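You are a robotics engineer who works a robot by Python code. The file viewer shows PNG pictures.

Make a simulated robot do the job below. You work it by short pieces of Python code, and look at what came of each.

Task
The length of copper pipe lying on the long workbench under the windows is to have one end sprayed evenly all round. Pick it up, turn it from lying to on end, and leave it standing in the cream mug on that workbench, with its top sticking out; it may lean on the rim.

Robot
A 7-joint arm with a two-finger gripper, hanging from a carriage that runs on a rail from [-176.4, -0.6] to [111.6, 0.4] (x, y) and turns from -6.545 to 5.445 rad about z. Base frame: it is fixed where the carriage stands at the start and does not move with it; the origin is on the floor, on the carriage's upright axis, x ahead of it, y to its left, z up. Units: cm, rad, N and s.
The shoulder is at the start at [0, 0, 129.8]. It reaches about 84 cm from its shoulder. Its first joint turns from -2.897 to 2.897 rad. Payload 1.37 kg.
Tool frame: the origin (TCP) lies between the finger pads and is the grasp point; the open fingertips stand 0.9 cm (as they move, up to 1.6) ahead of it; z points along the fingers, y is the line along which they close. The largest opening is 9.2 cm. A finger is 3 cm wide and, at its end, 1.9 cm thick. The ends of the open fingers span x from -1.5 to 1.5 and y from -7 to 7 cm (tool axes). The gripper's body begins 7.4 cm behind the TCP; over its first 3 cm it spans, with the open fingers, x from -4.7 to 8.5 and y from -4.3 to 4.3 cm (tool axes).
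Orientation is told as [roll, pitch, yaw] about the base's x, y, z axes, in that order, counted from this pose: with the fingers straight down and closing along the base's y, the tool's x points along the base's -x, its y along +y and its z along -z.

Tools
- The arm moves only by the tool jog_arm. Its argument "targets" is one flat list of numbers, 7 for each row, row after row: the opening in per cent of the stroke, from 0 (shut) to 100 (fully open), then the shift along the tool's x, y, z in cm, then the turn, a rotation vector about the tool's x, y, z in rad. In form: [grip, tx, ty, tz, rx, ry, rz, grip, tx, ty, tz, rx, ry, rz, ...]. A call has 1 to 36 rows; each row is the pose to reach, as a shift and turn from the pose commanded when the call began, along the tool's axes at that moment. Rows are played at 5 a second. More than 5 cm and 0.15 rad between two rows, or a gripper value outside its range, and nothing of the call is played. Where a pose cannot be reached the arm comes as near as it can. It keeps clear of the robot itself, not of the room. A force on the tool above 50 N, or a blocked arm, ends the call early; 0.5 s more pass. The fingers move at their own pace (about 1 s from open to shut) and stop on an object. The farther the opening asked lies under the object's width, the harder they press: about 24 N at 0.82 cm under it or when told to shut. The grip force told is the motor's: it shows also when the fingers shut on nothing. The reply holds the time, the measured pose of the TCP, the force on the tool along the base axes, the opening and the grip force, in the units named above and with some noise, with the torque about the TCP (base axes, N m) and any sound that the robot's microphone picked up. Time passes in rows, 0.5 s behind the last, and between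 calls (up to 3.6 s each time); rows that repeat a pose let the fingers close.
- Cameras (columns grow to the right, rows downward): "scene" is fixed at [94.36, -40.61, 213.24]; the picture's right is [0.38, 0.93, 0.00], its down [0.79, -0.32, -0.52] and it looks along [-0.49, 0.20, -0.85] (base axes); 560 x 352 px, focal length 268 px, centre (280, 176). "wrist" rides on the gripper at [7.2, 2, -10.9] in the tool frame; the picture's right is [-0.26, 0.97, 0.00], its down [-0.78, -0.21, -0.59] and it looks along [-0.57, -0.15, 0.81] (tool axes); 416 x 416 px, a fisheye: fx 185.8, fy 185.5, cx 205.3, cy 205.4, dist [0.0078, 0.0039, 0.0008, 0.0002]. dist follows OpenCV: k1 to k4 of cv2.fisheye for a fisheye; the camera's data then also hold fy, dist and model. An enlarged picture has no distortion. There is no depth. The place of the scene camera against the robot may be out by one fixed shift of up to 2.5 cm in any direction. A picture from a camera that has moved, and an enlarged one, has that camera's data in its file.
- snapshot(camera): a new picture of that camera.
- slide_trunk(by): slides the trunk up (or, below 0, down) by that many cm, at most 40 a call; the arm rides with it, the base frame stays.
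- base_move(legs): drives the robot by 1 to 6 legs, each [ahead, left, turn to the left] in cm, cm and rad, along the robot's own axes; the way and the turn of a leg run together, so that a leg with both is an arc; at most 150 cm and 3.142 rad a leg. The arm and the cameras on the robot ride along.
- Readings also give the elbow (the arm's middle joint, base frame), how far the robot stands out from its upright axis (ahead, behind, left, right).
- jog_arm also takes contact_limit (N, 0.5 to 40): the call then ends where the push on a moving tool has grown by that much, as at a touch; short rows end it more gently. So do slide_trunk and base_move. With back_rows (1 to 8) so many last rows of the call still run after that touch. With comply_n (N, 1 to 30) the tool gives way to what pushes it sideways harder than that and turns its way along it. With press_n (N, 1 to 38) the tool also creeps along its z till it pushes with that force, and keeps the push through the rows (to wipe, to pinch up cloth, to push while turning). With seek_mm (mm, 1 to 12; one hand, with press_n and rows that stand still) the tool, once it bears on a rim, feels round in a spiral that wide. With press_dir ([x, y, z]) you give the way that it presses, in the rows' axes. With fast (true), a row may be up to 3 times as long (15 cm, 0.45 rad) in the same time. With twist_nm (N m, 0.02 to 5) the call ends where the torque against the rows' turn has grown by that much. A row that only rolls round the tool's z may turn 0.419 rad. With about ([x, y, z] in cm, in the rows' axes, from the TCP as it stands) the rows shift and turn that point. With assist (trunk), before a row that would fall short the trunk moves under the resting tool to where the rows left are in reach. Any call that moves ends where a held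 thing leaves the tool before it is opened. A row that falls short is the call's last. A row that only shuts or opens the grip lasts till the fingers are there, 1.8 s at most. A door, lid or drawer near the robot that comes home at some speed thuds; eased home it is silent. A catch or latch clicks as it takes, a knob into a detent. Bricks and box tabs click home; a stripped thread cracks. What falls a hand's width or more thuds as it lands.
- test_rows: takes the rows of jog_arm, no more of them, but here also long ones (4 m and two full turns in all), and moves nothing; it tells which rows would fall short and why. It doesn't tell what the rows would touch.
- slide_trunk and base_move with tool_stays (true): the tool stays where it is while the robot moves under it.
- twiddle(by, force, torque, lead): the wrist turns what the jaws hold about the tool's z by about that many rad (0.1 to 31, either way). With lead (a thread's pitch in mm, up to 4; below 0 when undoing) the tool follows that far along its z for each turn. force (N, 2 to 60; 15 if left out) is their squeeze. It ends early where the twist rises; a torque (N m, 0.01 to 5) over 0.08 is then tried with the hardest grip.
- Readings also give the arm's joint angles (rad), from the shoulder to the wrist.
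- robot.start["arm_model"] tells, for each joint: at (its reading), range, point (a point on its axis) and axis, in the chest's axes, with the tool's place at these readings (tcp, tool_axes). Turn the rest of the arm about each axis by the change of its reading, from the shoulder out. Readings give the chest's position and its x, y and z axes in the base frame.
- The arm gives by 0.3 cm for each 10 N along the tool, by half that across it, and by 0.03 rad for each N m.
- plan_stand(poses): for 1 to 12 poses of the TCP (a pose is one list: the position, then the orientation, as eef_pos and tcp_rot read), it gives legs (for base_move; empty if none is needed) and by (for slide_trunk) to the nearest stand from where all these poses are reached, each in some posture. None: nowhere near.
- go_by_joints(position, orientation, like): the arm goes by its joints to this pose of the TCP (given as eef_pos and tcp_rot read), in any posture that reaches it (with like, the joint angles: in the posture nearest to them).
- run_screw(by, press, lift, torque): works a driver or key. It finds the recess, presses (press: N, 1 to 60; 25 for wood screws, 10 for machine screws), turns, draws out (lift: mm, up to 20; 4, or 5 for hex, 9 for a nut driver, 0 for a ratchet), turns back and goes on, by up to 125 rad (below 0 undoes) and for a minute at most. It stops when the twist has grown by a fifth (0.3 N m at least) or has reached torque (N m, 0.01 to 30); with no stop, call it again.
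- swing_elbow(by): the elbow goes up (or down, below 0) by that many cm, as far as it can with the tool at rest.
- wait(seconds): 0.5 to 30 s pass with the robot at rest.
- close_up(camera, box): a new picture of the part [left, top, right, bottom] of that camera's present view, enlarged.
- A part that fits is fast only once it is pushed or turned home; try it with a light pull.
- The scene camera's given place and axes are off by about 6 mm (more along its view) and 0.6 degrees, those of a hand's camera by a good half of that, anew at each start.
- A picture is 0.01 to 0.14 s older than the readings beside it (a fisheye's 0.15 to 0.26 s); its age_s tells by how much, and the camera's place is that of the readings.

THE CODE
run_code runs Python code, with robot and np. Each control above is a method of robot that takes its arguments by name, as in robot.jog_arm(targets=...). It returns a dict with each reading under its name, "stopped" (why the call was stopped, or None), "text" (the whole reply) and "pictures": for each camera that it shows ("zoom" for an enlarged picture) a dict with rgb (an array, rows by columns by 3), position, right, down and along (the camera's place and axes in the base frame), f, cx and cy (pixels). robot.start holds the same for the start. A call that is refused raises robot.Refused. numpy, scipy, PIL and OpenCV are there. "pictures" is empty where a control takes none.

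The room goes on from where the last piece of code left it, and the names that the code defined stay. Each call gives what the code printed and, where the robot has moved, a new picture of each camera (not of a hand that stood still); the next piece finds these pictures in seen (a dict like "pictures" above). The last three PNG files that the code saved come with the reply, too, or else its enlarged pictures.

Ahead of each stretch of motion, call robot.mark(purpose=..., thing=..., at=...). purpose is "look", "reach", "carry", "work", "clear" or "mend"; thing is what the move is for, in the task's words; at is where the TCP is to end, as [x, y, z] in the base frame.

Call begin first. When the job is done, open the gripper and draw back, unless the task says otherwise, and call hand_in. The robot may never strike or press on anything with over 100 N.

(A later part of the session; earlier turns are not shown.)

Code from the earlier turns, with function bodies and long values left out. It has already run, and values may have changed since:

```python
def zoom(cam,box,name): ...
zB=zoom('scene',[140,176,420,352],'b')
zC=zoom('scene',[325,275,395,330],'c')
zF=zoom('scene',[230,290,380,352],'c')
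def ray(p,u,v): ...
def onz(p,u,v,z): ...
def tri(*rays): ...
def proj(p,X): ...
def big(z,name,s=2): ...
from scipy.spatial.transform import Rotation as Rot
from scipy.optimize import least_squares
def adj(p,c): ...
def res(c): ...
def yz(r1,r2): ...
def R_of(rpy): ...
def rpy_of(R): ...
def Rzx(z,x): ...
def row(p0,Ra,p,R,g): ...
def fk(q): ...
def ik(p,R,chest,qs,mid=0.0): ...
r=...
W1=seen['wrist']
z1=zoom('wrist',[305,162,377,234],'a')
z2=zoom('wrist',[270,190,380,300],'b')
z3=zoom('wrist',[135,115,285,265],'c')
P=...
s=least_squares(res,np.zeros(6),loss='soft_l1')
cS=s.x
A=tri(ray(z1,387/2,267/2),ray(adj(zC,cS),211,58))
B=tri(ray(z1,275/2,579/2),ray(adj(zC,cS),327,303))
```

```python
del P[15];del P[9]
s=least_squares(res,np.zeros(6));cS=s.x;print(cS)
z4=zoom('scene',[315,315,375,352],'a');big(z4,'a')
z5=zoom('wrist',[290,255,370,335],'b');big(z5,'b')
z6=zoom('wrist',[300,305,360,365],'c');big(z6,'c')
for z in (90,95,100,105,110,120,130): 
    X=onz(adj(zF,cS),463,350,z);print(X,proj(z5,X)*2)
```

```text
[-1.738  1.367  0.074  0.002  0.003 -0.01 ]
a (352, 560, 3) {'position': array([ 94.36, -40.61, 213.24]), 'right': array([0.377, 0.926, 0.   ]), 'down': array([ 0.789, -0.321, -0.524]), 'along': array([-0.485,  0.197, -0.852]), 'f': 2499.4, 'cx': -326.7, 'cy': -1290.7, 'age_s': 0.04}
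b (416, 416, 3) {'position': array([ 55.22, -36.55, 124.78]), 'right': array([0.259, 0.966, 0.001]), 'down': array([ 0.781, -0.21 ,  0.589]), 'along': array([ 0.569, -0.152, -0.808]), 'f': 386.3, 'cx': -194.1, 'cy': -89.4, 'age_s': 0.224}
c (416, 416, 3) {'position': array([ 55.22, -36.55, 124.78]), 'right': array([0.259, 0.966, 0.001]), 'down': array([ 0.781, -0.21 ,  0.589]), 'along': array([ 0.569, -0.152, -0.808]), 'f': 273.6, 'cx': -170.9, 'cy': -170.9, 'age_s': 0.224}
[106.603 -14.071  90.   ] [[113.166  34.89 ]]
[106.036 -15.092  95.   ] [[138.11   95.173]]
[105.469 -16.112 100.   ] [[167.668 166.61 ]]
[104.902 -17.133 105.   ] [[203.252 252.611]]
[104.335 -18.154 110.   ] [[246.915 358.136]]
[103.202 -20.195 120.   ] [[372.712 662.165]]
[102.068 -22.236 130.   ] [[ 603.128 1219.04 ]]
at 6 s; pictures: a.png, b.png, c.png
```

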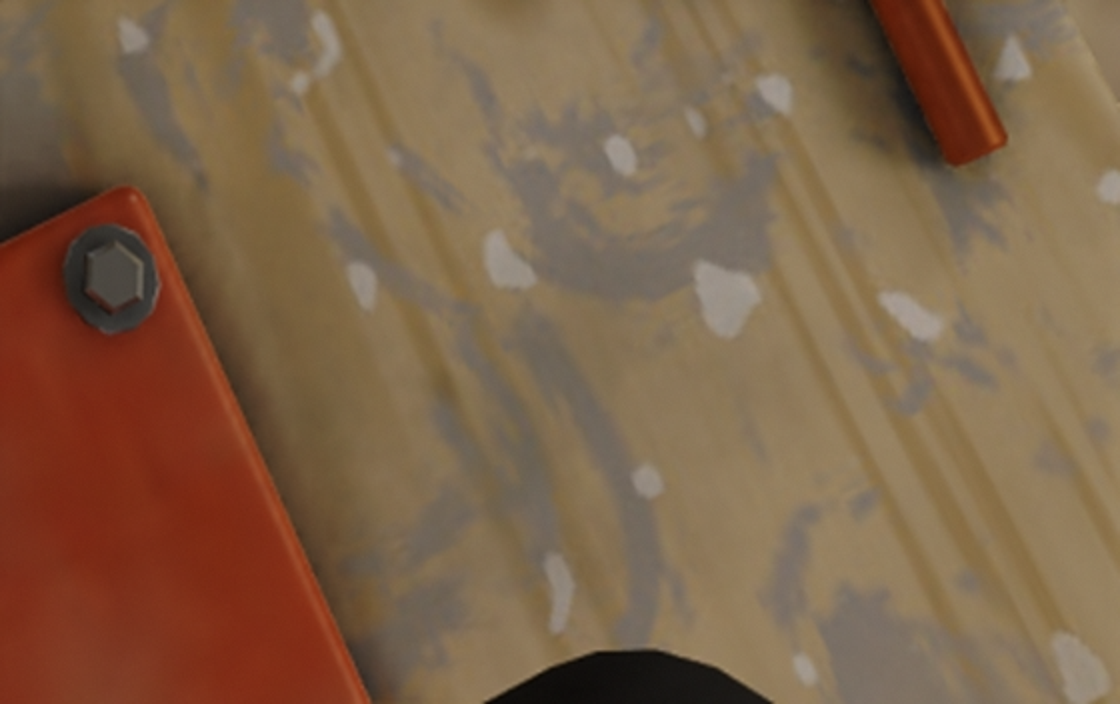

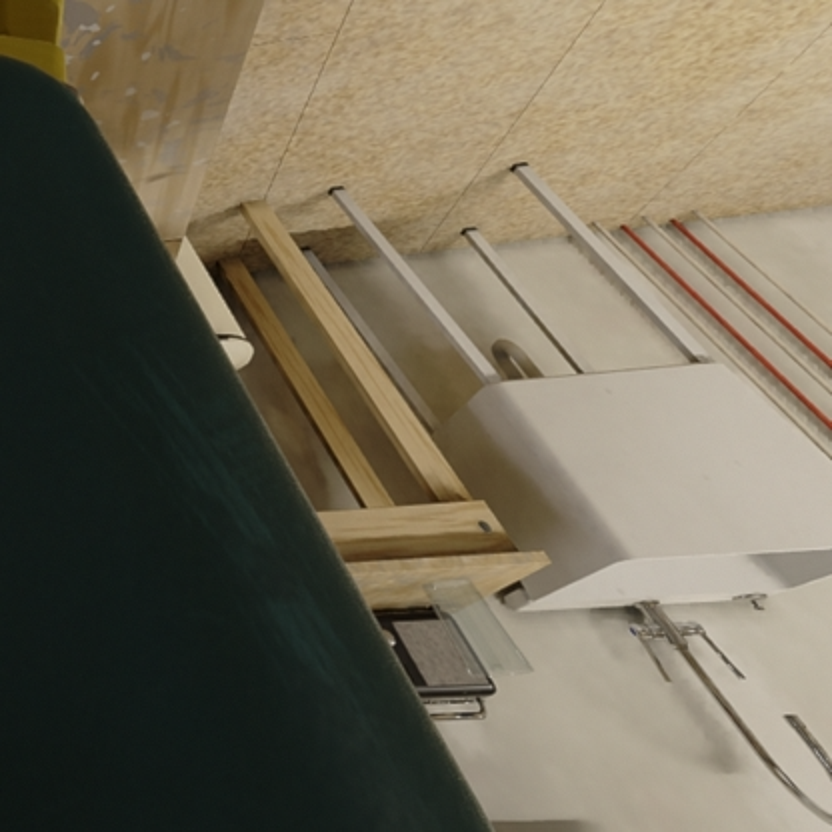

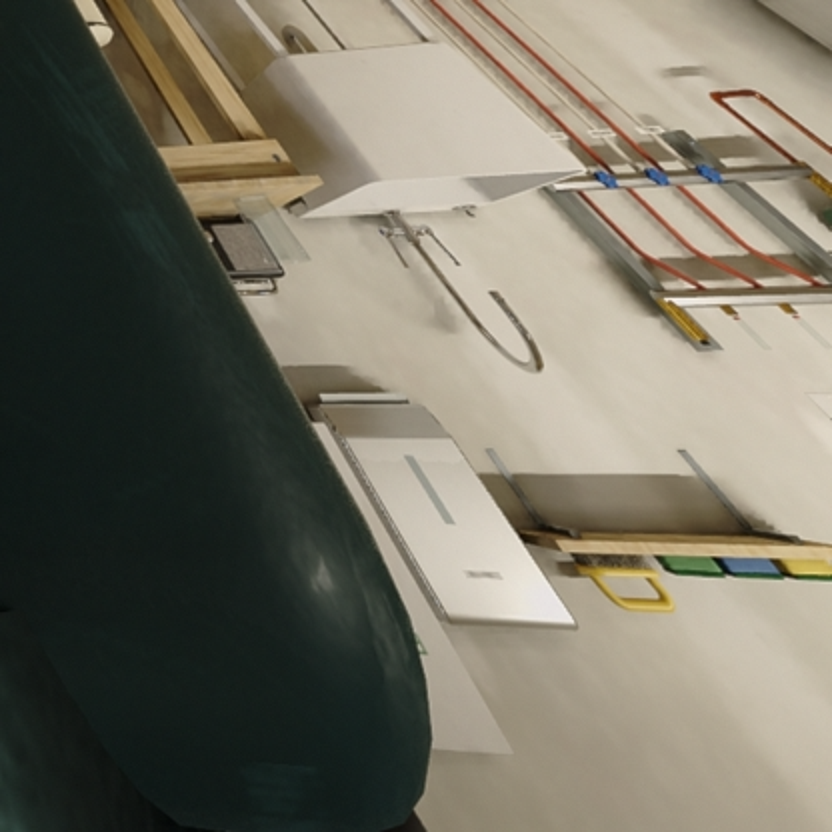

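```python
from scipy.special import comb
last=r
def pose(r=None):
    r=r or last
    return np.array(r['eef_pos'],float),R_of(r['tcp_rot'])
def bez(C,s):
    C=np.array(C,float);n=len(C)-1
    return sum(comb(n,i)*s**i*(1-s)**(n-i)*C[i] for i in range(n+1))
def ease(n):
    t=np.arange(1,n+1)/n; return 0.35*t+0.65*(3*t**2-2*t**3)
def slerp(Ra,Rb,s): return Ra@Rot.from_rotvec(s*Rot.from_matrix(Ra.T@Rb).as_rotvec()).as_matrix()
def rows_of(path):
    p0,Ra=pose();out=[]
    for p,R,g in path: out+=row(p0,Ra,p,R,g)
    return [float(v) for v in out]
def sim(path,every=2):
    q=np.array(last['joint angles']);ch=np.array(last['chest position'])
    for i,(p,R,g) in enumerate(path):
        q,e=ik(np.array(p),R,ch,q);pts=fk(q)[2]+ch
        if i%every==0 or i==len(path)-1:print(i,np.round(p,1),np.round(q,2),round(e,2),'el',np.round(pts[3]),'wr',np.round(pts[5]))
A=tri(ray(z1,387/2,267/2),ray(adj(zC,cS),211,58))[0];B=tri(ray(z1,275/2,579/2),ray(adj(zC,cS),327,303))[0]
u=B-A;u[2]=0;u/=np.linalg.norm(u);print(A,B,u)
al=np.radians(27)
Rg=Rzx(-np.sin(al)*u+[0,0,-np.cos(al)],-u)
pre=np.array([97.0,-2.45,92.5])
p0,Ra=pose()
path=[(bez([p0,[66,-27,98],[80,-2,96],pre],s),slerp(Ra,Rg,s**2),100-55*s) for s in ease(18)]
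sim(path)
print(robot.test_rows(targets=rows_of(path))['text'])
```

```text
[84.264 -1.631 84.387] [100.502  -2.486  84.627] [ 0.999 -0.053  0.   ]
0 [ 62.8 -37.5 112.8] [ 1.38 -0.42  1.55  0.88  0.   -2.01 -1.39] 0.0 el [ 63.  -9. 126.] wr [ 63. -37. 135.]
2 [ 64.  -34.3 109.4] [ 1.33 -0.57  1.46  1.08 -0.01 -1.97 -1.33] 0.0 el [ 63.  -5. 123.] wr [ 64. -34. 132.]
4 [ 66.3 -29.3 105.3] [ 1.2  -0.82  1.43  1.26 -0.02 -1.88 -1.21] 0.0 el [ 62.  -0. 122.] wr [ 67. -29. 128.]
6 [ 69.9 -22.9 101.6] [ 0.94 -0.93  1.2   1.53 -0.05 -1.84 -0.95] 0.0 el [ 59.   4. 120.] wr [ 71. -23. 124.]
8 [ 74.7 -16.   98.6] [ 0.53 -0.92  1.    1.65 -0.06 -1.84 -0.54] 0.0 el [ 55.   4. 119.] wr [ 77. -16. 121.]
10 [80.4 -9.8 96.3] [ 0.17 -0.91  1.18  1.36 -0.03 -1.82 -0.16] 0.0 el [ 57.   1. 120.] wr [ 85. -10. 118.]
12 [86.3 -5.4 94.8] [-0.01 -0.72  1.39  0.83  0.01 -1.78  0.04] 0.0 el [ 64.   0. 122.] wr [ 93.  -6. 116.]
14 [91.7 -3.1 93.6] [-0.06 -0.33  1.37  0.33  0.04 -1.74  0.1 ] 0.0 el [ 72.   1. 124.] wr [100.  -4. 114.]
16 [95.7 -2.5 92.8] [-0.07  0.04  1.    0.31  0.05 -1.79  0.12] 0.0 el [ 78.   1. 123.] wr [105.  -3. 113.]
17 [97.  -2.4 92.5] [-0.06  0.17  0.85  0.3   0.05 -1.79  0.12] 0.0 el [ 79.   1. 123.] wr [107.  -3. 112.]
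every row is in reach
at 6 s; pictures: scene, wrist
```

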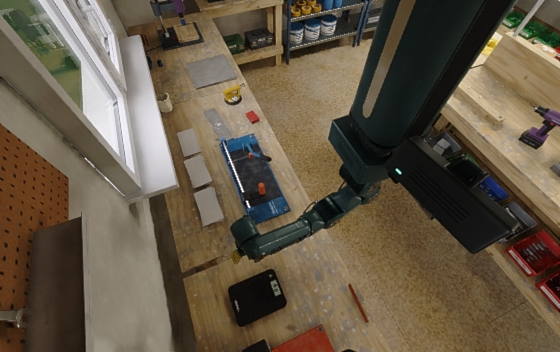

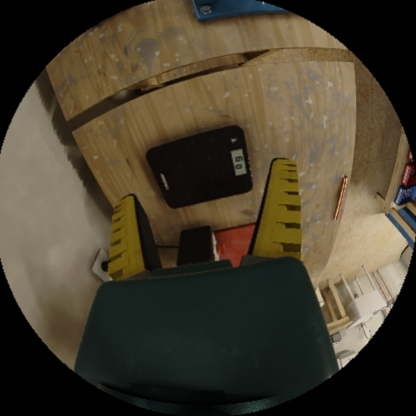

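```python
robot.mark(purpose='reach',thing='copper pipe',at=[97.5,-2.4,86.0])
last=robot.jog_arm(targets=rows_of(path));print(last['text'])
```

```text
time_s: 10.0
eef_pos: [96.97, -2.54, 92.69]
tcp_rot: [0.003, 0.474, -0.053]
ft_force: [0.2, 0.0, 0.8]
moment: [0.0, 0.01, 0.0]
width: 4.12
finger_force: 2.5
joint angles: [-0.056, 0.166, 0.817, 0.375, 0.058, -1.829, 0.117]
elbow: [79.04, 1.22, 122.56]
joints allow a turn about the tool's z of: [2.793, -2.967]
trunk travel left (down, up): [-63.4, 2.6]
robot x, y, heading: [61.95, 0.17, 0.003]
stands out: [50.2, 9.4, 9.4, 9.4]
chest position: [61.78, 0.18, 143.65]
chest axes: [[1.0, 0.003, 0.0], [-0.003, 1.0, 0.0], [0.0, 0.0, 1.0]]
at 10 s; pictures: scene, wrist
```

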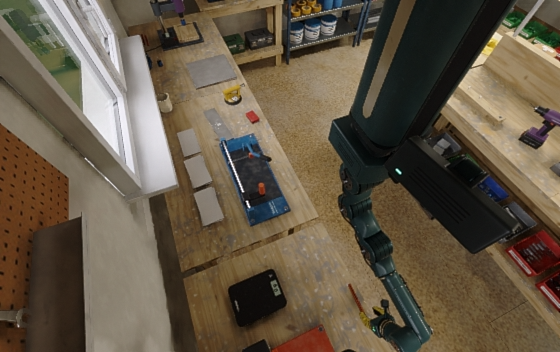

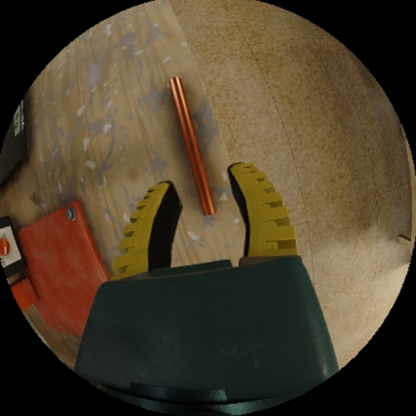

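```python
W2=seen['wrist']
z7=zoom('wrist',[105,65,275,235],'a');big(z7,'a')
z8=zoom('wrist',[150,145,270,265],'b');big(z8,'b')
z9=zoom('scene',[335,280,425,337],'c');big(z9,'c')
```

```text
a (416, 416, 3) {'position': array([ 95.56,  -0.67, 105.65]), 'right': array([ 0.286,  0.951, -0.117]), 'down': array([ 0.95 , -0.265,  0.168]), 'along': array([ 0.129, -0.159, -0.979]), 'f': 330.9, 'cx': 252.4, 'cy': 355.4, 'age_s': 0.243}
b (416, 416, 3) {'position': array([ 95.56,  -0.67, 105.65]), 'right': array([ 0.286,  0.951, -0.117]), 'down': array([ 0.95 , -0.265,  0.168]), 'along': array([ 0.129, -0.159, -0.979]), 'f': 595.1, 'cx': 190.3, 'cy': 209.2, 'age_s': 0.243}
c (352, 560, 3) {'position': array([ 94.36, -40.61, 213.24]), 'right': array([0.377, 0.926, 0.   ]), 'down': array([ 0.789, -0.321, -0.524]), 'along': array([-0.485,  0.197, -0.852]), 'f': 1653.8, 'cx': -337.5, 'cy': -642.2, 'age_s': 0.025}
at 10 s; pictures: a.png, b.png, c.png
```

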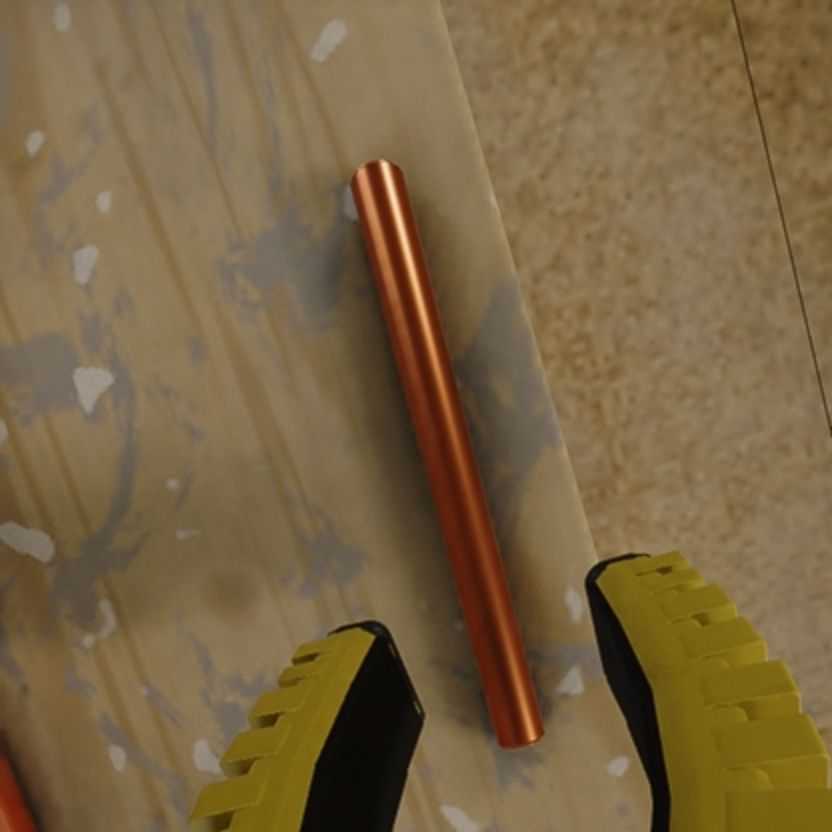

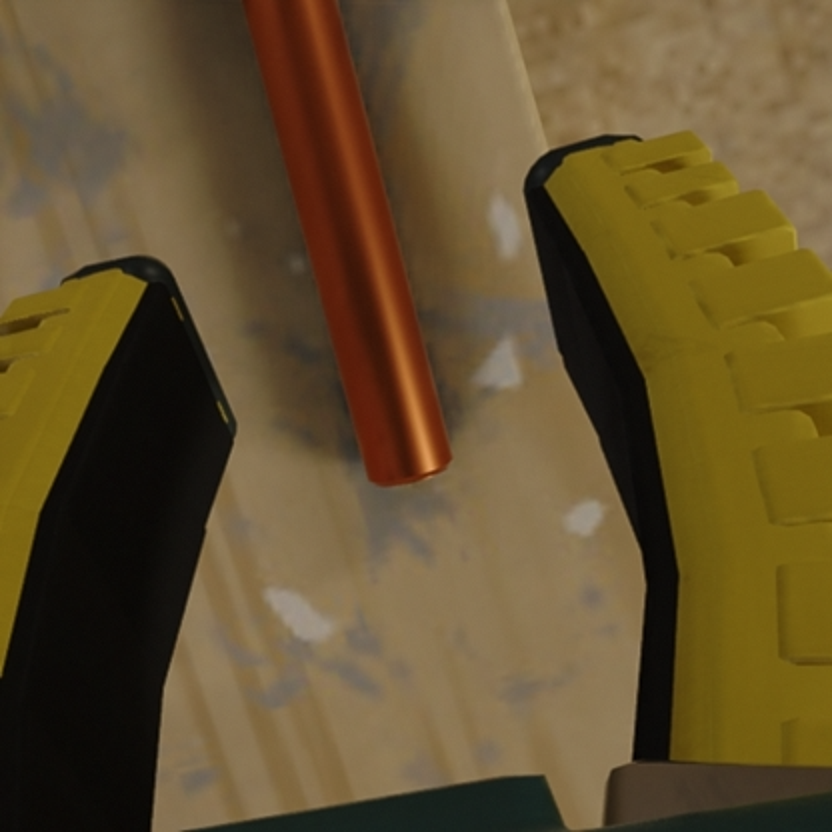

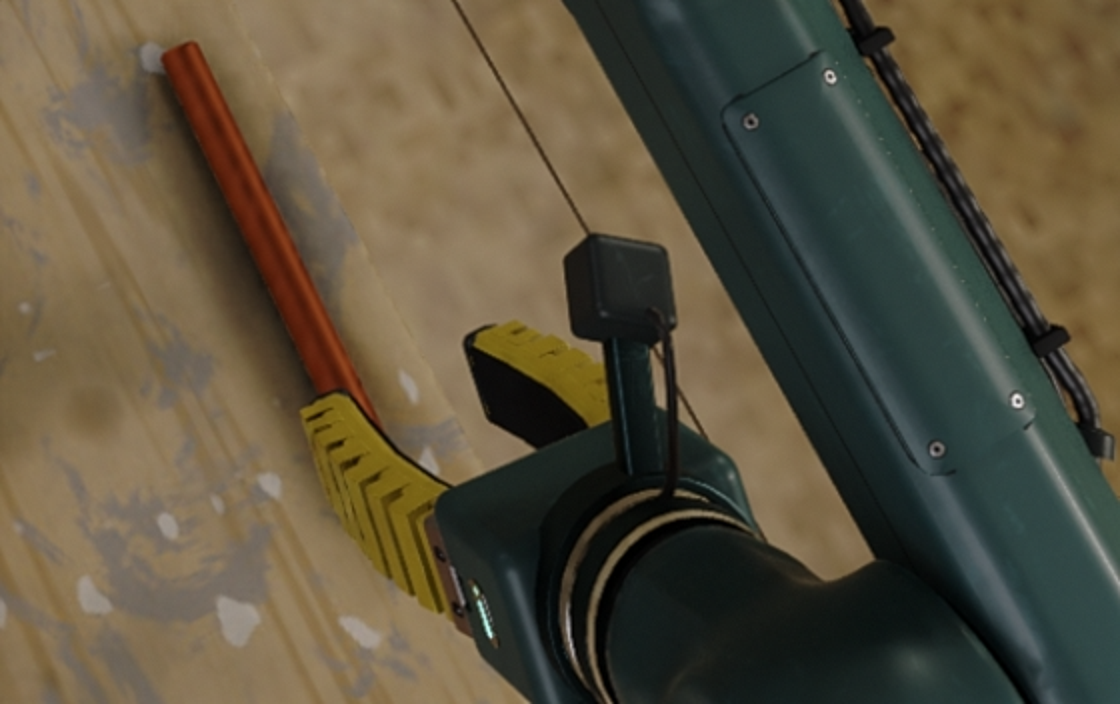

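```python
def r2(p,uv): return ray(p,uv[0]/2,uv[1]/2)
Q=[((80,358),(92,387),(172,296)),((345,497),(572,603),(658,464)),((121,281),(85,263),(158,184)),((394,160),(328,40),None),((315,583),(618,767),(746,632)),((192,611),(460,821),None),((387,267),(376,174),(422,116)),((275,579),(521,740),(654,606))]
for a,b,c in Q:
    print(tri(r2(z1,a),r2(z7,b)), tri(r2(z1,a),r2(z7,b),r2(adj(zC,cS),c)) if c else '')
p0,Ra=pose()
def tool_on_y(p,uv,y):
    o,d=r2(p,uv);o=Ra.T@(o-p0);d=Ra.T@d;return o+d*(y-o[1])/d[1]
print('left tip',tool_on_y(z8,(165,265),-2.06),tool_on_y(z8,(235,430),-2.06),tool_on_y(z8,(45,505),-2.06))
print('right tip',tool_on_y(z8,(526,180),2.06))
for uv in [(165,265),(235,430),(526,178),(560,352)]:
    o,d=r2(z8,uv);o=Ra.T@(o-p0);d=Ra.T@d;print(o+d*(1.5-o[2])/d[2])
for z in (84.4,84.7,85.0):
    a=onz(z7,376/2,174/2,z);b=onz(z7,521/2,740/2,z);print(a,b,np.linalg.norm(a-b),np.linalg.norm(onz(z8,368/2,480/2,z)-onz(z8,452/2,458/2,z)))
```

```text
(array([ 84.898, -13.396,  85.3  ]), [0.12, 0.12]) (array([ 85.412, -13.07 ,  85.31 ]), [0.5, 0.46, 0.72])
(array([95.594, -1.02 , 85.078]), [0.05, 0.05]) (array([96.186, -0.588, 84.809]), [0.25, 0.73, 0.89])
(array([ 81.629, -12.256,  85.311]), [0.08, 0.08]) (array([ 82.13 , -11.893,  85.349]), [0.5, 0.43, 0.69])
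(array([79.013, -3.315, 85.306]), [0.02, 0.02]) 
(array([100.938,  -1.015,  84.982]), [0.06, 0.06]) (array([101.661,  -0.526,  84.466]), [0.15, 0.75, 0.81])
(array([101.293,  -6.406,  85.105]), [0.12, 0.12]) 
(array([83.068, -3.017, 86.032]), [0.04, 0.04]) (array([83.65 , -2.627, 86.092]), [0.53, 0.58, 0.87])
(array([99.143, -3.632, 85.874]), [0.03, 0.03]) (array([99.749, -3.228, 85.579]), [0.2, 0.71, 0.83])
left tip [ 1.835 -2.06   0.551] [-0.456 -2.06   0.528] [ 2.404 -2.06  -4.107]
right tip [-9.235  2.06  23.5  ]
[ 1.383 -2.384  1.5  ]
[-1.115 -2.392  1.5  ]
[1.355 1.914 1.5  ]
[-1.033  1.873  1.5  ]
[82.    -3.182 84.4  ] [99.438 -3.878 84.4  ] 17.452422003041583 1.6077698944766048
[82.191 -3.147 84.7  ] [99.383 -3.833 84.7  ] 17.20603486888101 1.5850719665545827
[82.382 -3.111 85.   ] [99.329 -3.788 85.   ] 16.959647734720416 1.5623740386325613
at 10 s; pictures: none, as the robot has not moved
```

```python
cmd=(pre.copy(),Rg.copy())
def rows_from(c,path):
    out=[]
    for p,R,g in path: out+=row(c[0],c[1],p,R,g)
    return [float(v) for v in out]
u=np.array([np.cos(-0.039),np.sin(-0.039),0]);al=np.radians(22)
Rg2=Rzx(-np.sin(al)*u+[0,0,-np.cos(al)],-u)
g1=np.array([97.2,-3.25,88.0])
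path=[(bez([pre,[97.2,-3.25,91],[97.2,-3.25,89.5],g1],s),slerp(Rg,Rg2,s),45-10*s) for s in np.arange(1,11)/10]
path+=[(g1-[0,0,d],Rg2,35) for d in np.arange(0.15,2.0,0.13)]
robot.mark(purpose='reach',thing='copper pipe',at=[97.2,-3.3,87.1])
last=robot.jog_arm(targets=rows_from(cmd,path),contact_limit=3);print(last['text'])
z8=zoom('wrist',[140,135,270,265],'b');big(z8,'b')
z9=zoom('scene',[335,280,425,337],'c');big(z9,'c')
```

```text
time_s: 13.3
eef_pos: [97.33, -3.25, 87.88]
tcp_rot: [0.003, 0.384, -0.039]
ft_force: [-0.3, -0.1, 1.6]
moment: [-0.04, -0.01, -0.02]
width: 3.34
finger_force: 2.3
joint angles: [-0.047, 0.182, 0.703, 0.372, 0.037, -1.639, 0.086]
elbow: [78.57, 1.05, 121.08]
joints allow a turn about the tool's z of: [2.793, -2.967]
trunk travel left (down, up): [-63.4, 2.6]
robot x, y, heading: [61.95, 0.17, 0.003]
stands out: [48.5, 9.4, 9.4, 9.4]
chest position: [61.78, 0.17, 143.65]
chest axes: [[1.0, 0.003, 0.0], [-0.003, 1.0, 0.0], [0.0, 0.0, 1.0]]
stopped in row 14: the force on the tool changed by as much as was asked; the commanded pose now lies on the row's line, as far along as the tool got
b (416, 416, 3) {'position': array([ 94.68,  -1.35, 100.63]), 'right': array([ 0.284,  0.954, -0.094]), 'down': array([ 0.934, -0.253,  0.253]), 'along': array([ 0.217, -0.16 , -0.963]), 'f': 542.6, 'cx': 208.9, 'cy': 226.5, 'age_s': 0.221}
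c (352, 560, 3) {'position': array([ 94.36, -40.61, 213.24]), 'right': array([0.377, 0.926, 0.   ]), 'down': array([ 0.789, -0.321, -0.524]), 'along': array([-0.485,  0.197, -0.852]), 'f': 1653.8, 'cx': -337.5, 'cy': -642.2, 'age_s': 0.037}
at 13 s; pictures: scene, wrist, b.png, c.png
```

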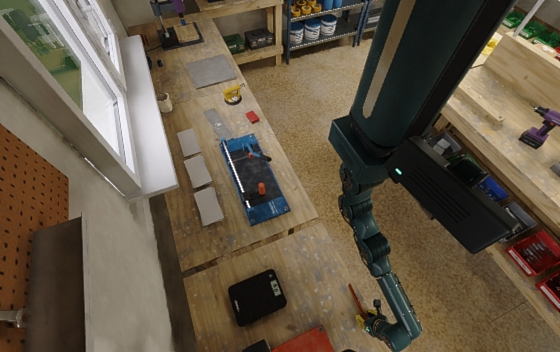

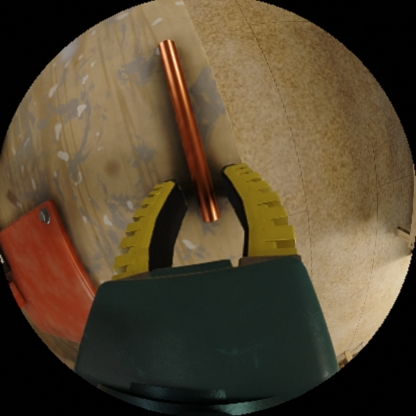

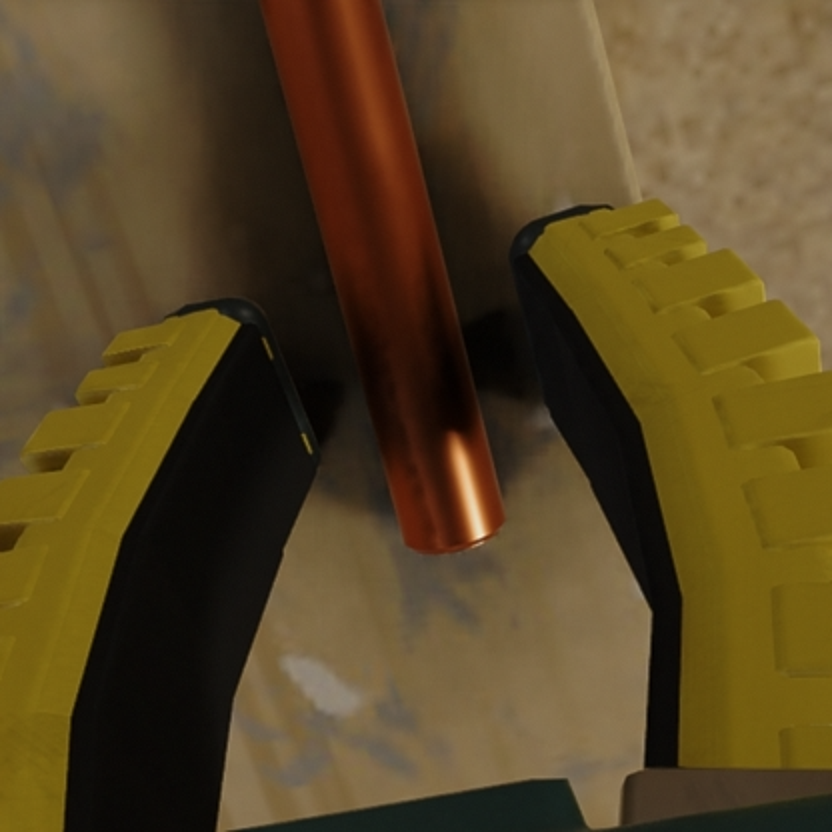

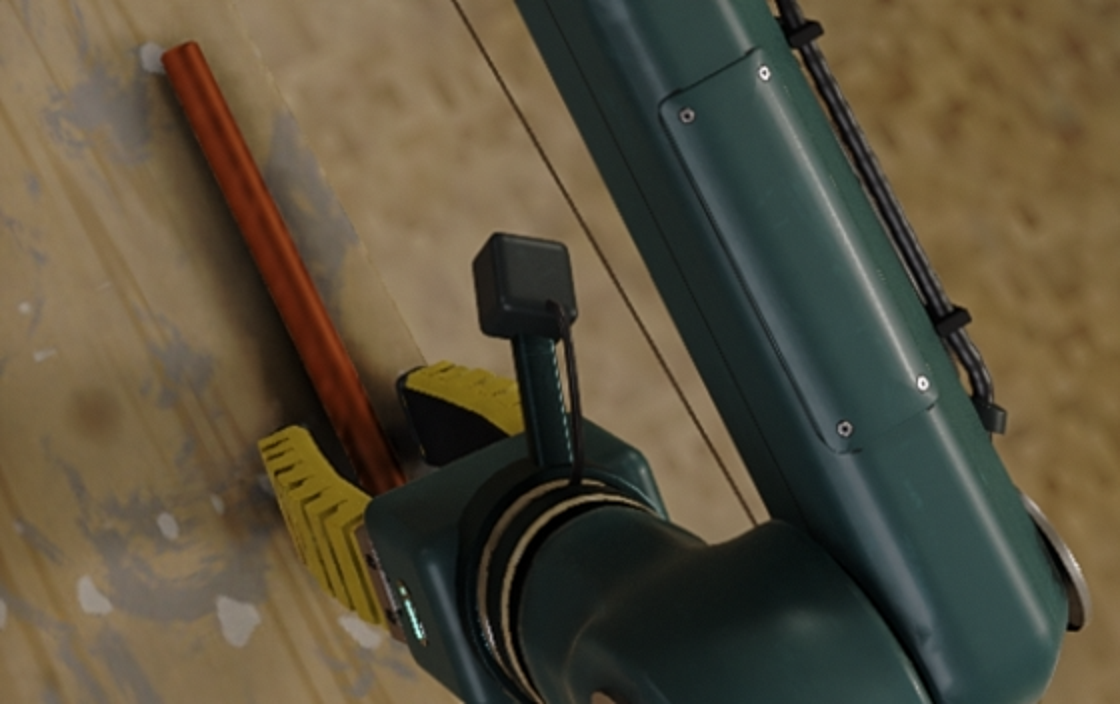

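```python
W3=seen['wrist']
z10=zoom('wrist',[90,30,290,230],'a');big(z10,'a')
print(tri(r2(z1,(275,579)),r2(z8,(455,530))),tri(r2(z7,(521,738)),r2(z8,(455,530))))
print(tri(r2(z1,(192,611)),r2(z8,(322,685))),tri(r2(z7,(460,821)),r2(z8,(322,685))))
p0,Ra=pose()
for uv in [(255,305),(318,455),(511,252),(547,412)]:
    o,d=r2(z8,uv);o=Ra.T@(o-p0);d=Ra.T@d;X=o+d*(1.55-o[2])/d[2];print(X,p0+Ra@X)
```

```text
a (416, 416, 3) {'position': array([ 94.68,  -1.35, 100.63]), 'right': array([ 0.284,  0.954, -0.094]), 'down': array([ 0.934, -0.253,  0.253]), 'along': array([ 0.217, -0.16 , -0.963]), 'f': 225.7, 'cx': 250.4, 'cy': 381.3, 'age_s': 0.221}
(array([99.224, -3.581, 85.816]), [0.05, 0.05]) (array([98.922, -3.462, 86.917]), [0.02, 0.02])
(array([101.306,  -6.394,  85.119]), [0.13, 0.13]) (array([101.324,  -6.41 ,  85.356]), [0.01, 0.01])
[ 1.442 -1.904  1.55 ] [95.338 -5.073 86.978]
[-1.03  -1.878  1.55 ] [97.629 -5.136 86.052]
[1.298 1.414 1.55 ] [95.604 -1.763 86.933]
[-1.168  1.376  1.55 ] [97.887 -1.89  86.009]
at 13 s; pictures: a.png
```

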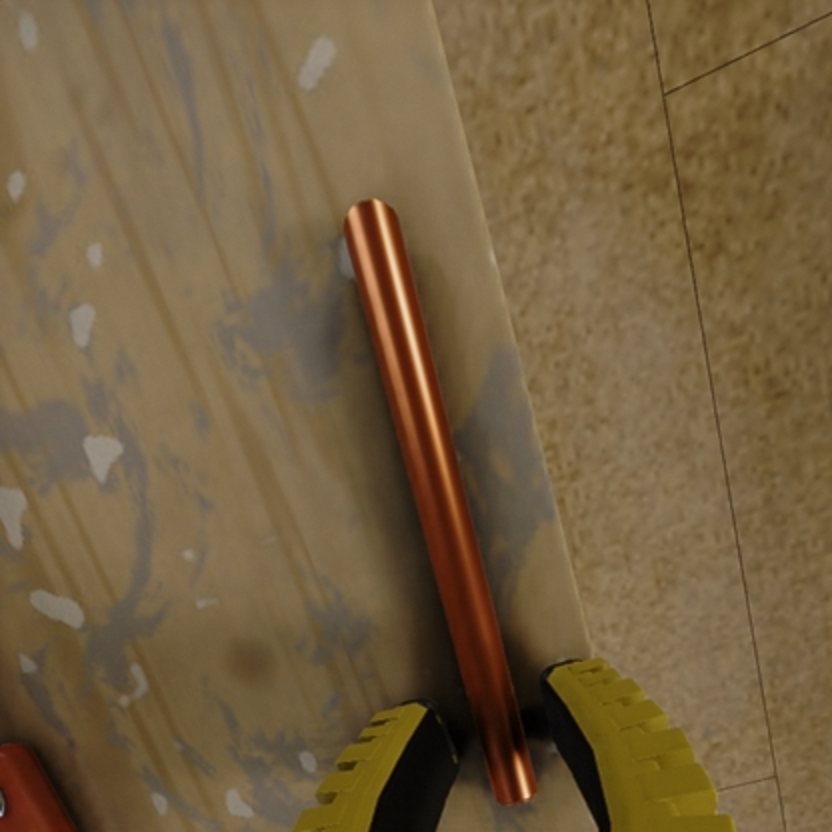

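```python
for a,b,c in [((85,263),(82,325),(121,281)),((328,40),(318,62),(394,160)),((92,387),(102,456),(80,358)),((376,174),(372,220),(387,267)),((27,541),(57,608),None),((35,142),(16,185),(69,203)),((104,201),(94,254),(160,244))]:
    print(tri(r2(z7,a),r2(z10,b)),tri(r2(z1,c),r2(z10,b)) if c else '')
z11=zoom('wrist',[150,165,205,220],'a');big(z11,'a')
z12=zoom('wrist',[200,155,255,210],'b');big(z12,'b')
z13=zoom('scene',[350,302,382,322],'c');big(z13,'c')
```

```text
(array([ 81.622, -12.346,  85.236]), [0.01, 0.01]) (array([ 81.626, -12.242,  85.303]), [0.06, 0.06])
(array([79.118, -3.203, 85.434]), [0.08, 0.08]) (array([79.029, -3.204, 85.259]), [0.08, 0.08])
(array([ 84.942, -13.5  ,  85.268]), [0.02, 0.02]) (array([ 84.884, -13.382,  85.302]), [0.1, 0.1])
(array([83.064, -2.921, 86.047]), [0.07, 0.07]) (array([83.093, -2.924, 85.984]), [0.08, 0.08])
(array([ 88.586, -17.533,  85.313]), [0.01, 0.01]) 
(array([ 78.197, -12.457,  85.38 ]), [0.03, 0.03]) (array([ 77.757, -13.51 ,  84.551]), [0.67, 0.67])
(array([ 80.367, -11.029,  85.352]), [0.03, 0.03]) (array([ 80.319, -11.008,  85.327]), [0.01, 0.01])
a (416, 416, 3) {'position': array([ 94.68,  -1.35, 100.63]), 'right': array([ 0.284,  0.954, -0.094]), 'down': array([ 0.934, -0.253,  0.253]), 'along': array([ 0.217, -0.16 , -0.963]), 'f': 1340.7, 'cx': 417.6, 'cy': 306.2, 'age_s': 0.221}
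b (416, 416, 3) {'position': array([ 94.68,  -1.35, 100.63]), 'right': array([ 0.284,  0.954, -0.094]), 'down': array([ 0.934, -0.253,  0.253]), 'along': array([ 0.217, -0.16 , -0.963]), 'f': 1337.8, 'cx': 39.7, 'cy': 381.8, 'age_s': 0.221}
c (352, 560, 3) {'position': array([ 94.36, -40.61, 213.24]), 'right': array([0.377, 0.926, 0.   ]), 'down': array([ 0.789, -0.321, -0.524]), 'along': array([-0.485,  0.197, -0.852]), 'f': 4284.7, 'cx': -1096.0, 'cy': -2000.0, 'age_s': 0.037}
at 13 s; pictures: a.png, b.png, c.png
```

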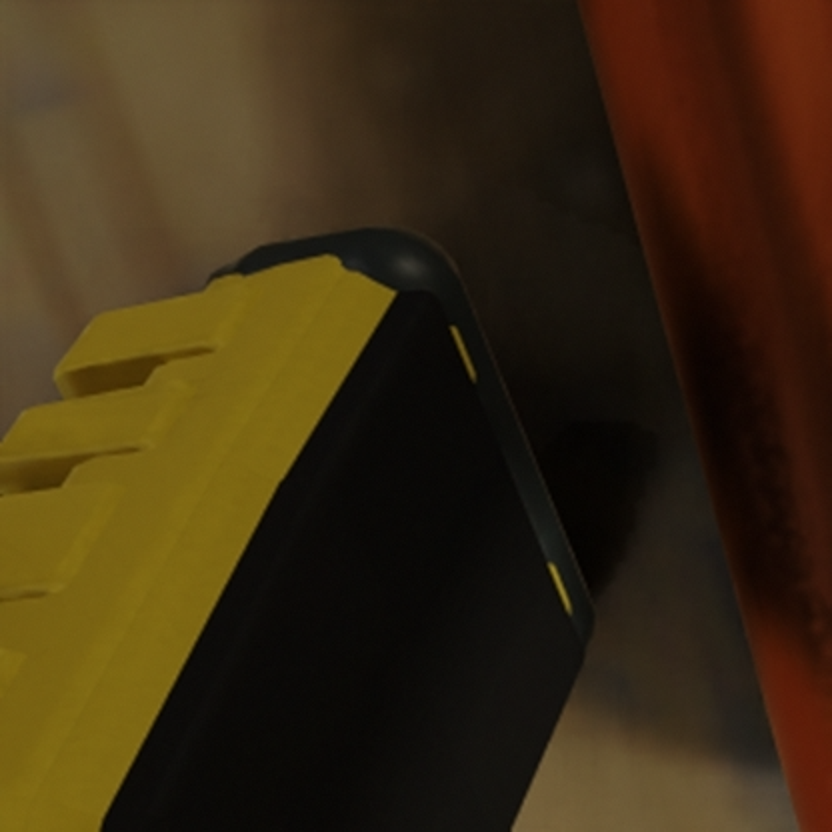

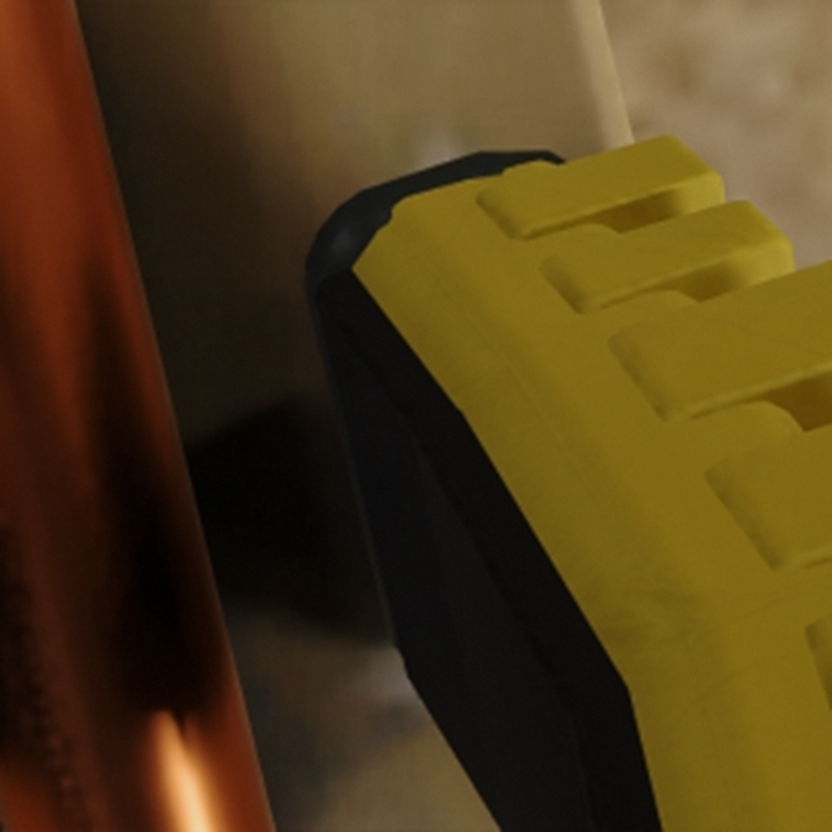

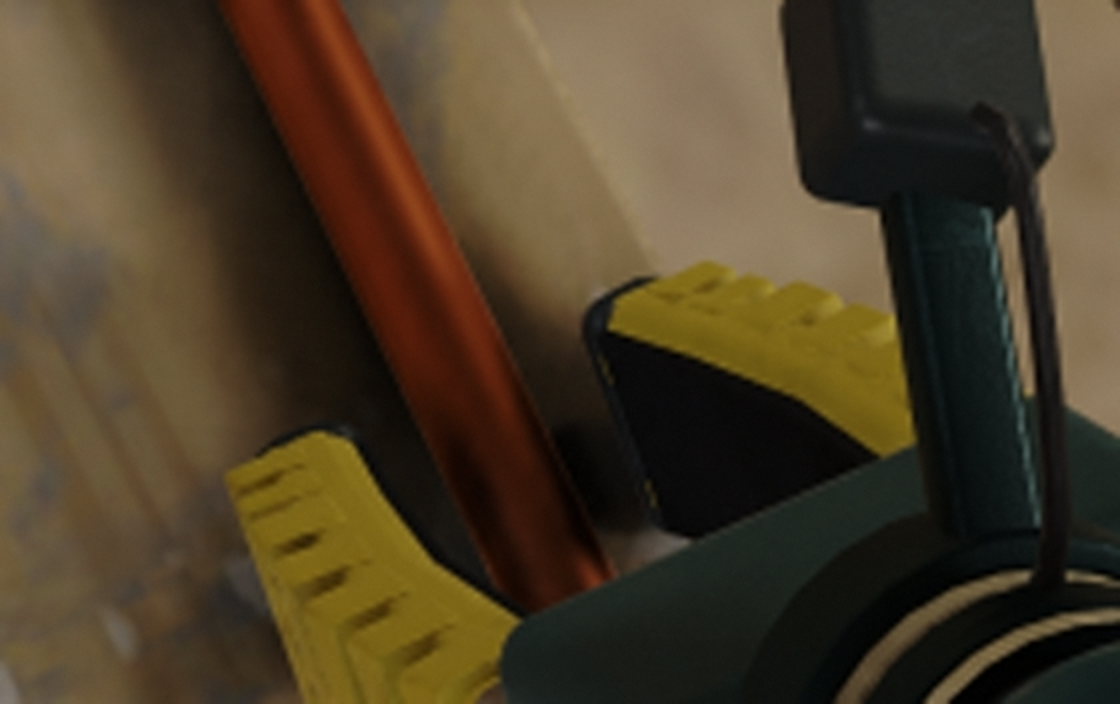

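```python
K2=[(onz(z7,92/2,387/2,85.3),zC,(172,296)),(onz(z7,572/2,603/2,85.3),z9,(408,385)),(onz(z7,85/2,263/2,85.3),zC,(158,184)),(onz(z8,322/2,685/2,85.3),z9,(360,632)),(onz(z10,308/2,761/2,85.3),z9,(168,526)),(onz(z10,238/2,803/2,85.3),z9,(92,596)),(onz(z10,206/2,603/2,85.3),z9,(42,355))]
def res2(c):
    r=[]
    for X,b,ub in K2:
        o,d=r2(adj(b,c),ub);r+=list(np.cross(np.array(X)-o,d)/0.05)
    return np.array(r+list((c[:3]-cS[:3])/1.0)+list(c[3:]/0.01))
cL=least_squares(res2,cS).x;print(cL,np.round(res2(cL),1))
for wz,a,b in [(z12,(353,268),(609,328)),(z11,(397,293),(353,446)),(z12,(628,688),(800,402)),(z12,(672,136),(710,261)),(z11,(97,316),(226,470)),(z12,(395,205),(616,300))]:
    X,e=tri(r2(wz,a),r2(adj(z13,cL),b));print(X,e,Ra.T@(X-p0))
print('pipe',tri(r2(z8,(455,530)),r2(adj(zC,cL),(654,604))),tri(r2(z10,(372,220)),r2(adj(zC,cL),(422,116))))
```

```text
[-2.21   1.738 -0.993 -0.004  0.006 -0.003] [-0.2 -0.5 -0.1  1.  -0.   0.   0.8  0.  -0.1 -0.1  0.3  0.1 -0.   0.
  0.  -0.1 -0.4 -0.1 -1.5  0.6  0.1 -0.5  0.4 -1.1 -0.4  0.6 -0.3]
[95.625 -1.558 86.95 ] [0.04, 0.04] [1.293 1.62  1.53 ]
[95.513 -5.36  86.892] [0.01, 0.01] [ 1.237 -2.184  1.559]
[97.128 -0.934 90.838] [0.02, 0.02] [ 1.379  2.314 -2.626]
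[95.448  0.108 86.894] [0.04, 0.04] [1.495 3.277 1.677]
[95.16  -7.003 86.795] [0.04, 0.04] [ 1.469 -3.84   1.752]
[95.383 -1.276 86.878] [0.04, 0.04] [1.499 1.891 1.692]
pipe (array([99.096, -3.572, 86.217]), [0.05, 0.05]) (array([83.222, -2.918, 86.15 ]), [0.09, 0.09])
at 13 s; pictures: none, as the robot has not moved
```

```python
robot.mark(purpose='reach',thing='copper pipe',at=[97.0,-3.25,87.65])
rows=[]
for g,a in [(35,-0.04),(33,-0.105),(28,-0.17),(22,-0.209),(12,-0.209),(0,-0.209)]:
    rows+=[g,0,0,0,0,a,0]
last=robot.jog_arm(targets=rows,about=[-1.5,0,1.6]);print(last['text'])
z8=zoom('wrist',[140,135,270,265],'b');big(z8,'b')
z13=zoom('scene',[350,302,382,322],'c');big(z13,'c')
```

```text
time_s: 15.4
eef_pos: [96.84, -3.35, 87.87]
tcp_rot: [0.005, 0.178, -0.044]
ft_force: [-1.8, 0.2, 5.4]
mean force: [-1.41, 0.08, 3.45]
moment: [0.03, 0.03, -0.01]
width: 0.87
finger_force: 24.1
joint angles: [-0.058, -0.15, 0.916, 0.597, 0.023, -1.539, 0.099]
elbow: [72.63, 0.89, 119.34]
joints allow a turn about the tool's z of: [2.793, -2.967]
trunk travel left (down, up): [-63.4, 2.6]
robot x, y, heading: [61.95, 0.17, 0.003]
stands out: [43.2, 9.5, 9.4, 9.4]
chest position: [61.77, 0.18, 143.66]
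chest axes: [[1.0, 0.003, 0.0], [-0.003, 1.0, 0.0], [0.0, 0.0, 1.0]]
b (416, 416, 3) {'position': array([91.74, -1.3 , 99.84]), 'right': array([ 0.296,  0.954, -0.042]), 'down': array([ 0.862, -0.248,  0.441]), 'along': array([ 0.41 , -0.167, -0.896]), 'f': 542.6, 'cx': 208.9, 'cy': 226.5, 'age_s': 0.218}
c (352, 560, 3) {'position': array([ 94.36, -40.61, 213.24]), 'right': array([0.377, 0.926, 0.   ]), 'down': array([ 0.789, -0.321, -0.524]), 'along': array([-0.485,  0.197, -0.852]), 'f': 4284.7, 'cx': -1096.0, 'cy': -2000.0, 'age_s': 0.034}
at 15 s; pictures: scene, wrist, b.png, c.png
```

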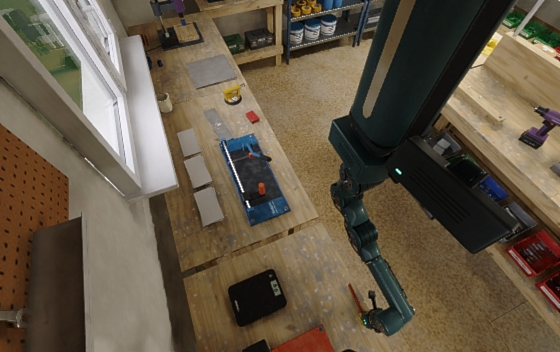

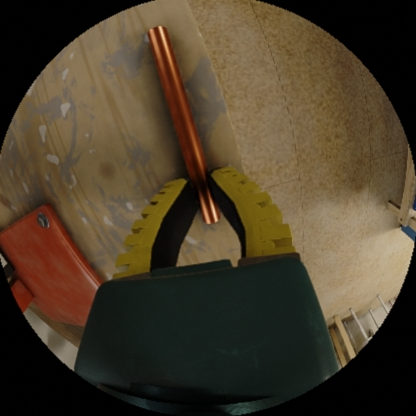

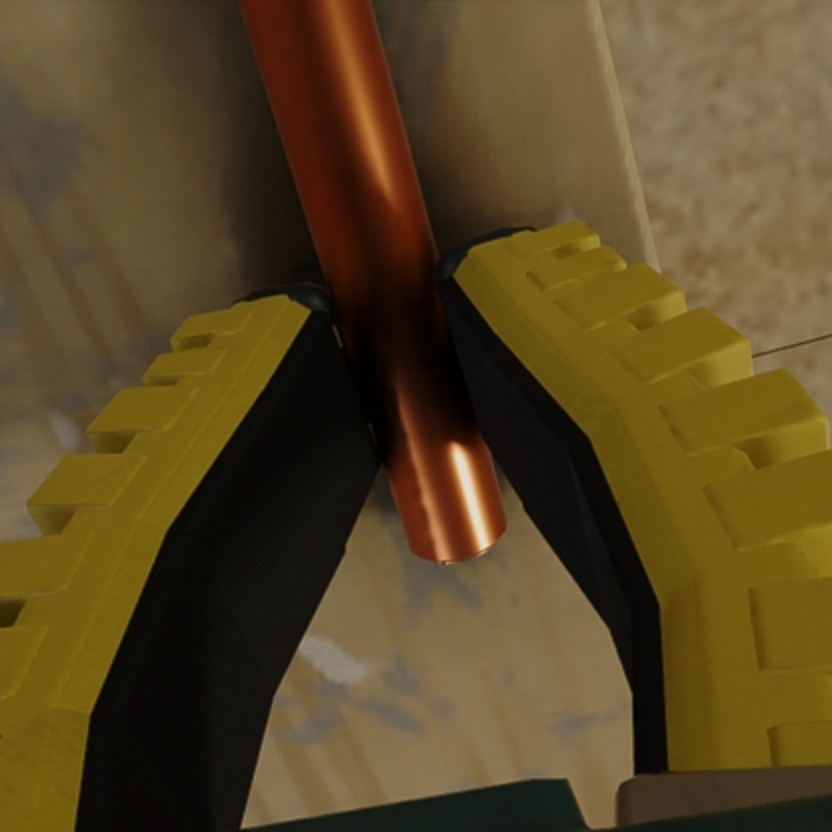

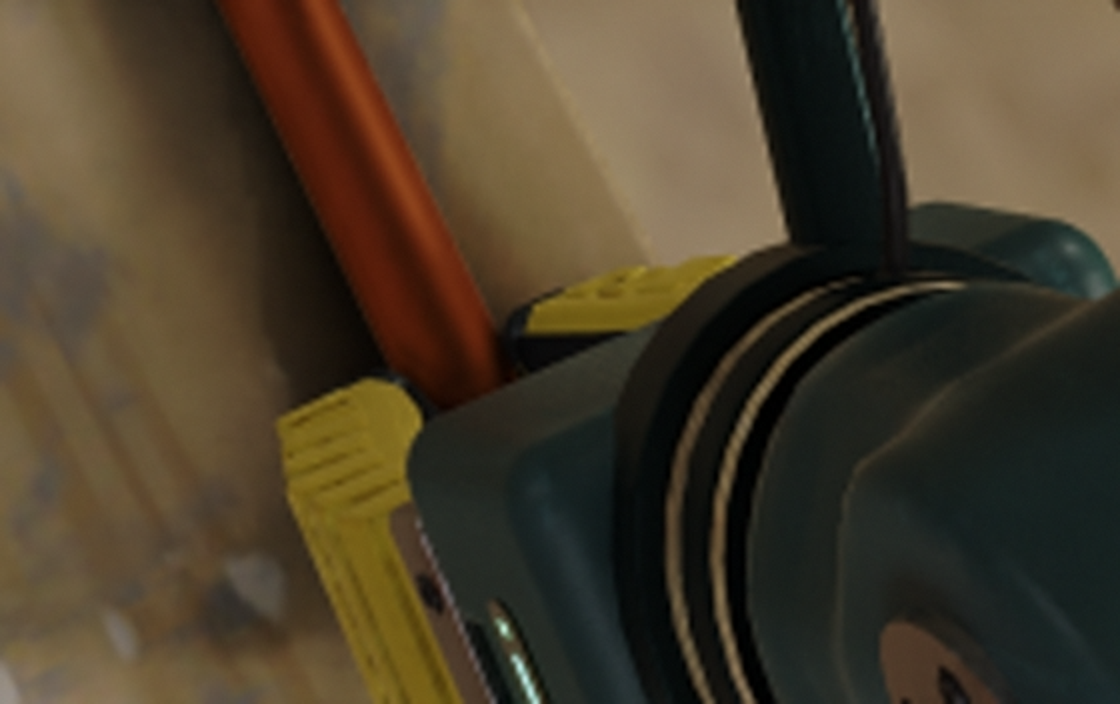

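```python
W4=seen['wrist']
p0,Ra=pose()
robot.mark(purpose='carry',thing='copper pipe',at=[96.4,-3.5,90.2])
path=[(p0+np.array([-0.4*s*s,-0.15*s*s,2.5*s]),Ra,0) for s in ease(6)]
last=robot.jog_arm(targets=rows_of(path));print(last['text'])
z8=zoom('wrist',[140,135,270,265],'b');big(z8,'b')
z10=zoom('wrist',[75,15,295,235],'a');big(z10,'a')
z14=zoom('scene',[335,275,405,330],'c');big(z14,'c')
```

```text
time_s: 17.1
eef_pos: [96.41, -3.38, 90.3]
tcp_rot: [0.005, 0.176, -0.044]
ft_force: [0.0, 0.1, -1.7]
moment: [-0.01, -0.03, -0.02]
width: 0.64
finger_force: 21.2
joint angles: [-0.054, -0.223, 0.998, 0.66, 0.021, -1.611, 0.099]
elbow: [71.7, 0.6, 119.62]
joints allow a turn about the tool's z of: [2.793, -2.967]
trunk travel left (down, up): [-63.4, 2.6]
robot x, y, heading: [61.95, 0.17, 0.003]
stands out: [42.8, 10.6, 9.4, 9.4]
chest position: [61.77, 0.18, 143.65]
chest axes: [[1.0, 0.003, 0.0], [-0.003, 1.0, 0.0], [0.0, 0.0, 1.0]]
b (416, 416, 3) {'position': array([ 91.29,  -1.29, 102.11]), 'right': array([ 0.297,  0.954, -0.043]), 'down': array([ 0.862, -0.249,  0.442]), 'along': array([ 0.411, -0.168, -0.896]), 'f': 542.6, 'cx': 208.9, 'cy': 226.5, 'age_s': 0.228}
a (416, 416, 3) {'position': array([ 91.29,  -1.29, 102.11]), 'right': array([ 0.297,  0.954, -0.043]), 'down': array([ 0.862, -0.249,  0.442]), 'along': array([ 0.411, -0.168, -0.896]), 'f': 138.1, 'cx': 296.0, 'cy': 296.0, 'age_s': 0.228}
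c (352, 560, 3) {'position': array([ 94.36, -40.61, 213.24]), 'right': array([0.377, 0.926, 0.   ]), 'down': array([ 0.789, -0.321, -0.524]), 'along': array([-0.485,  0.197, -0.852]), 'f': 1713.9, 'cx': -296.0, 'cy': -633.6, 'age_s': 0.043}
at 17 s; pictures: scene, wrist, b.png, a.png, c.png
```

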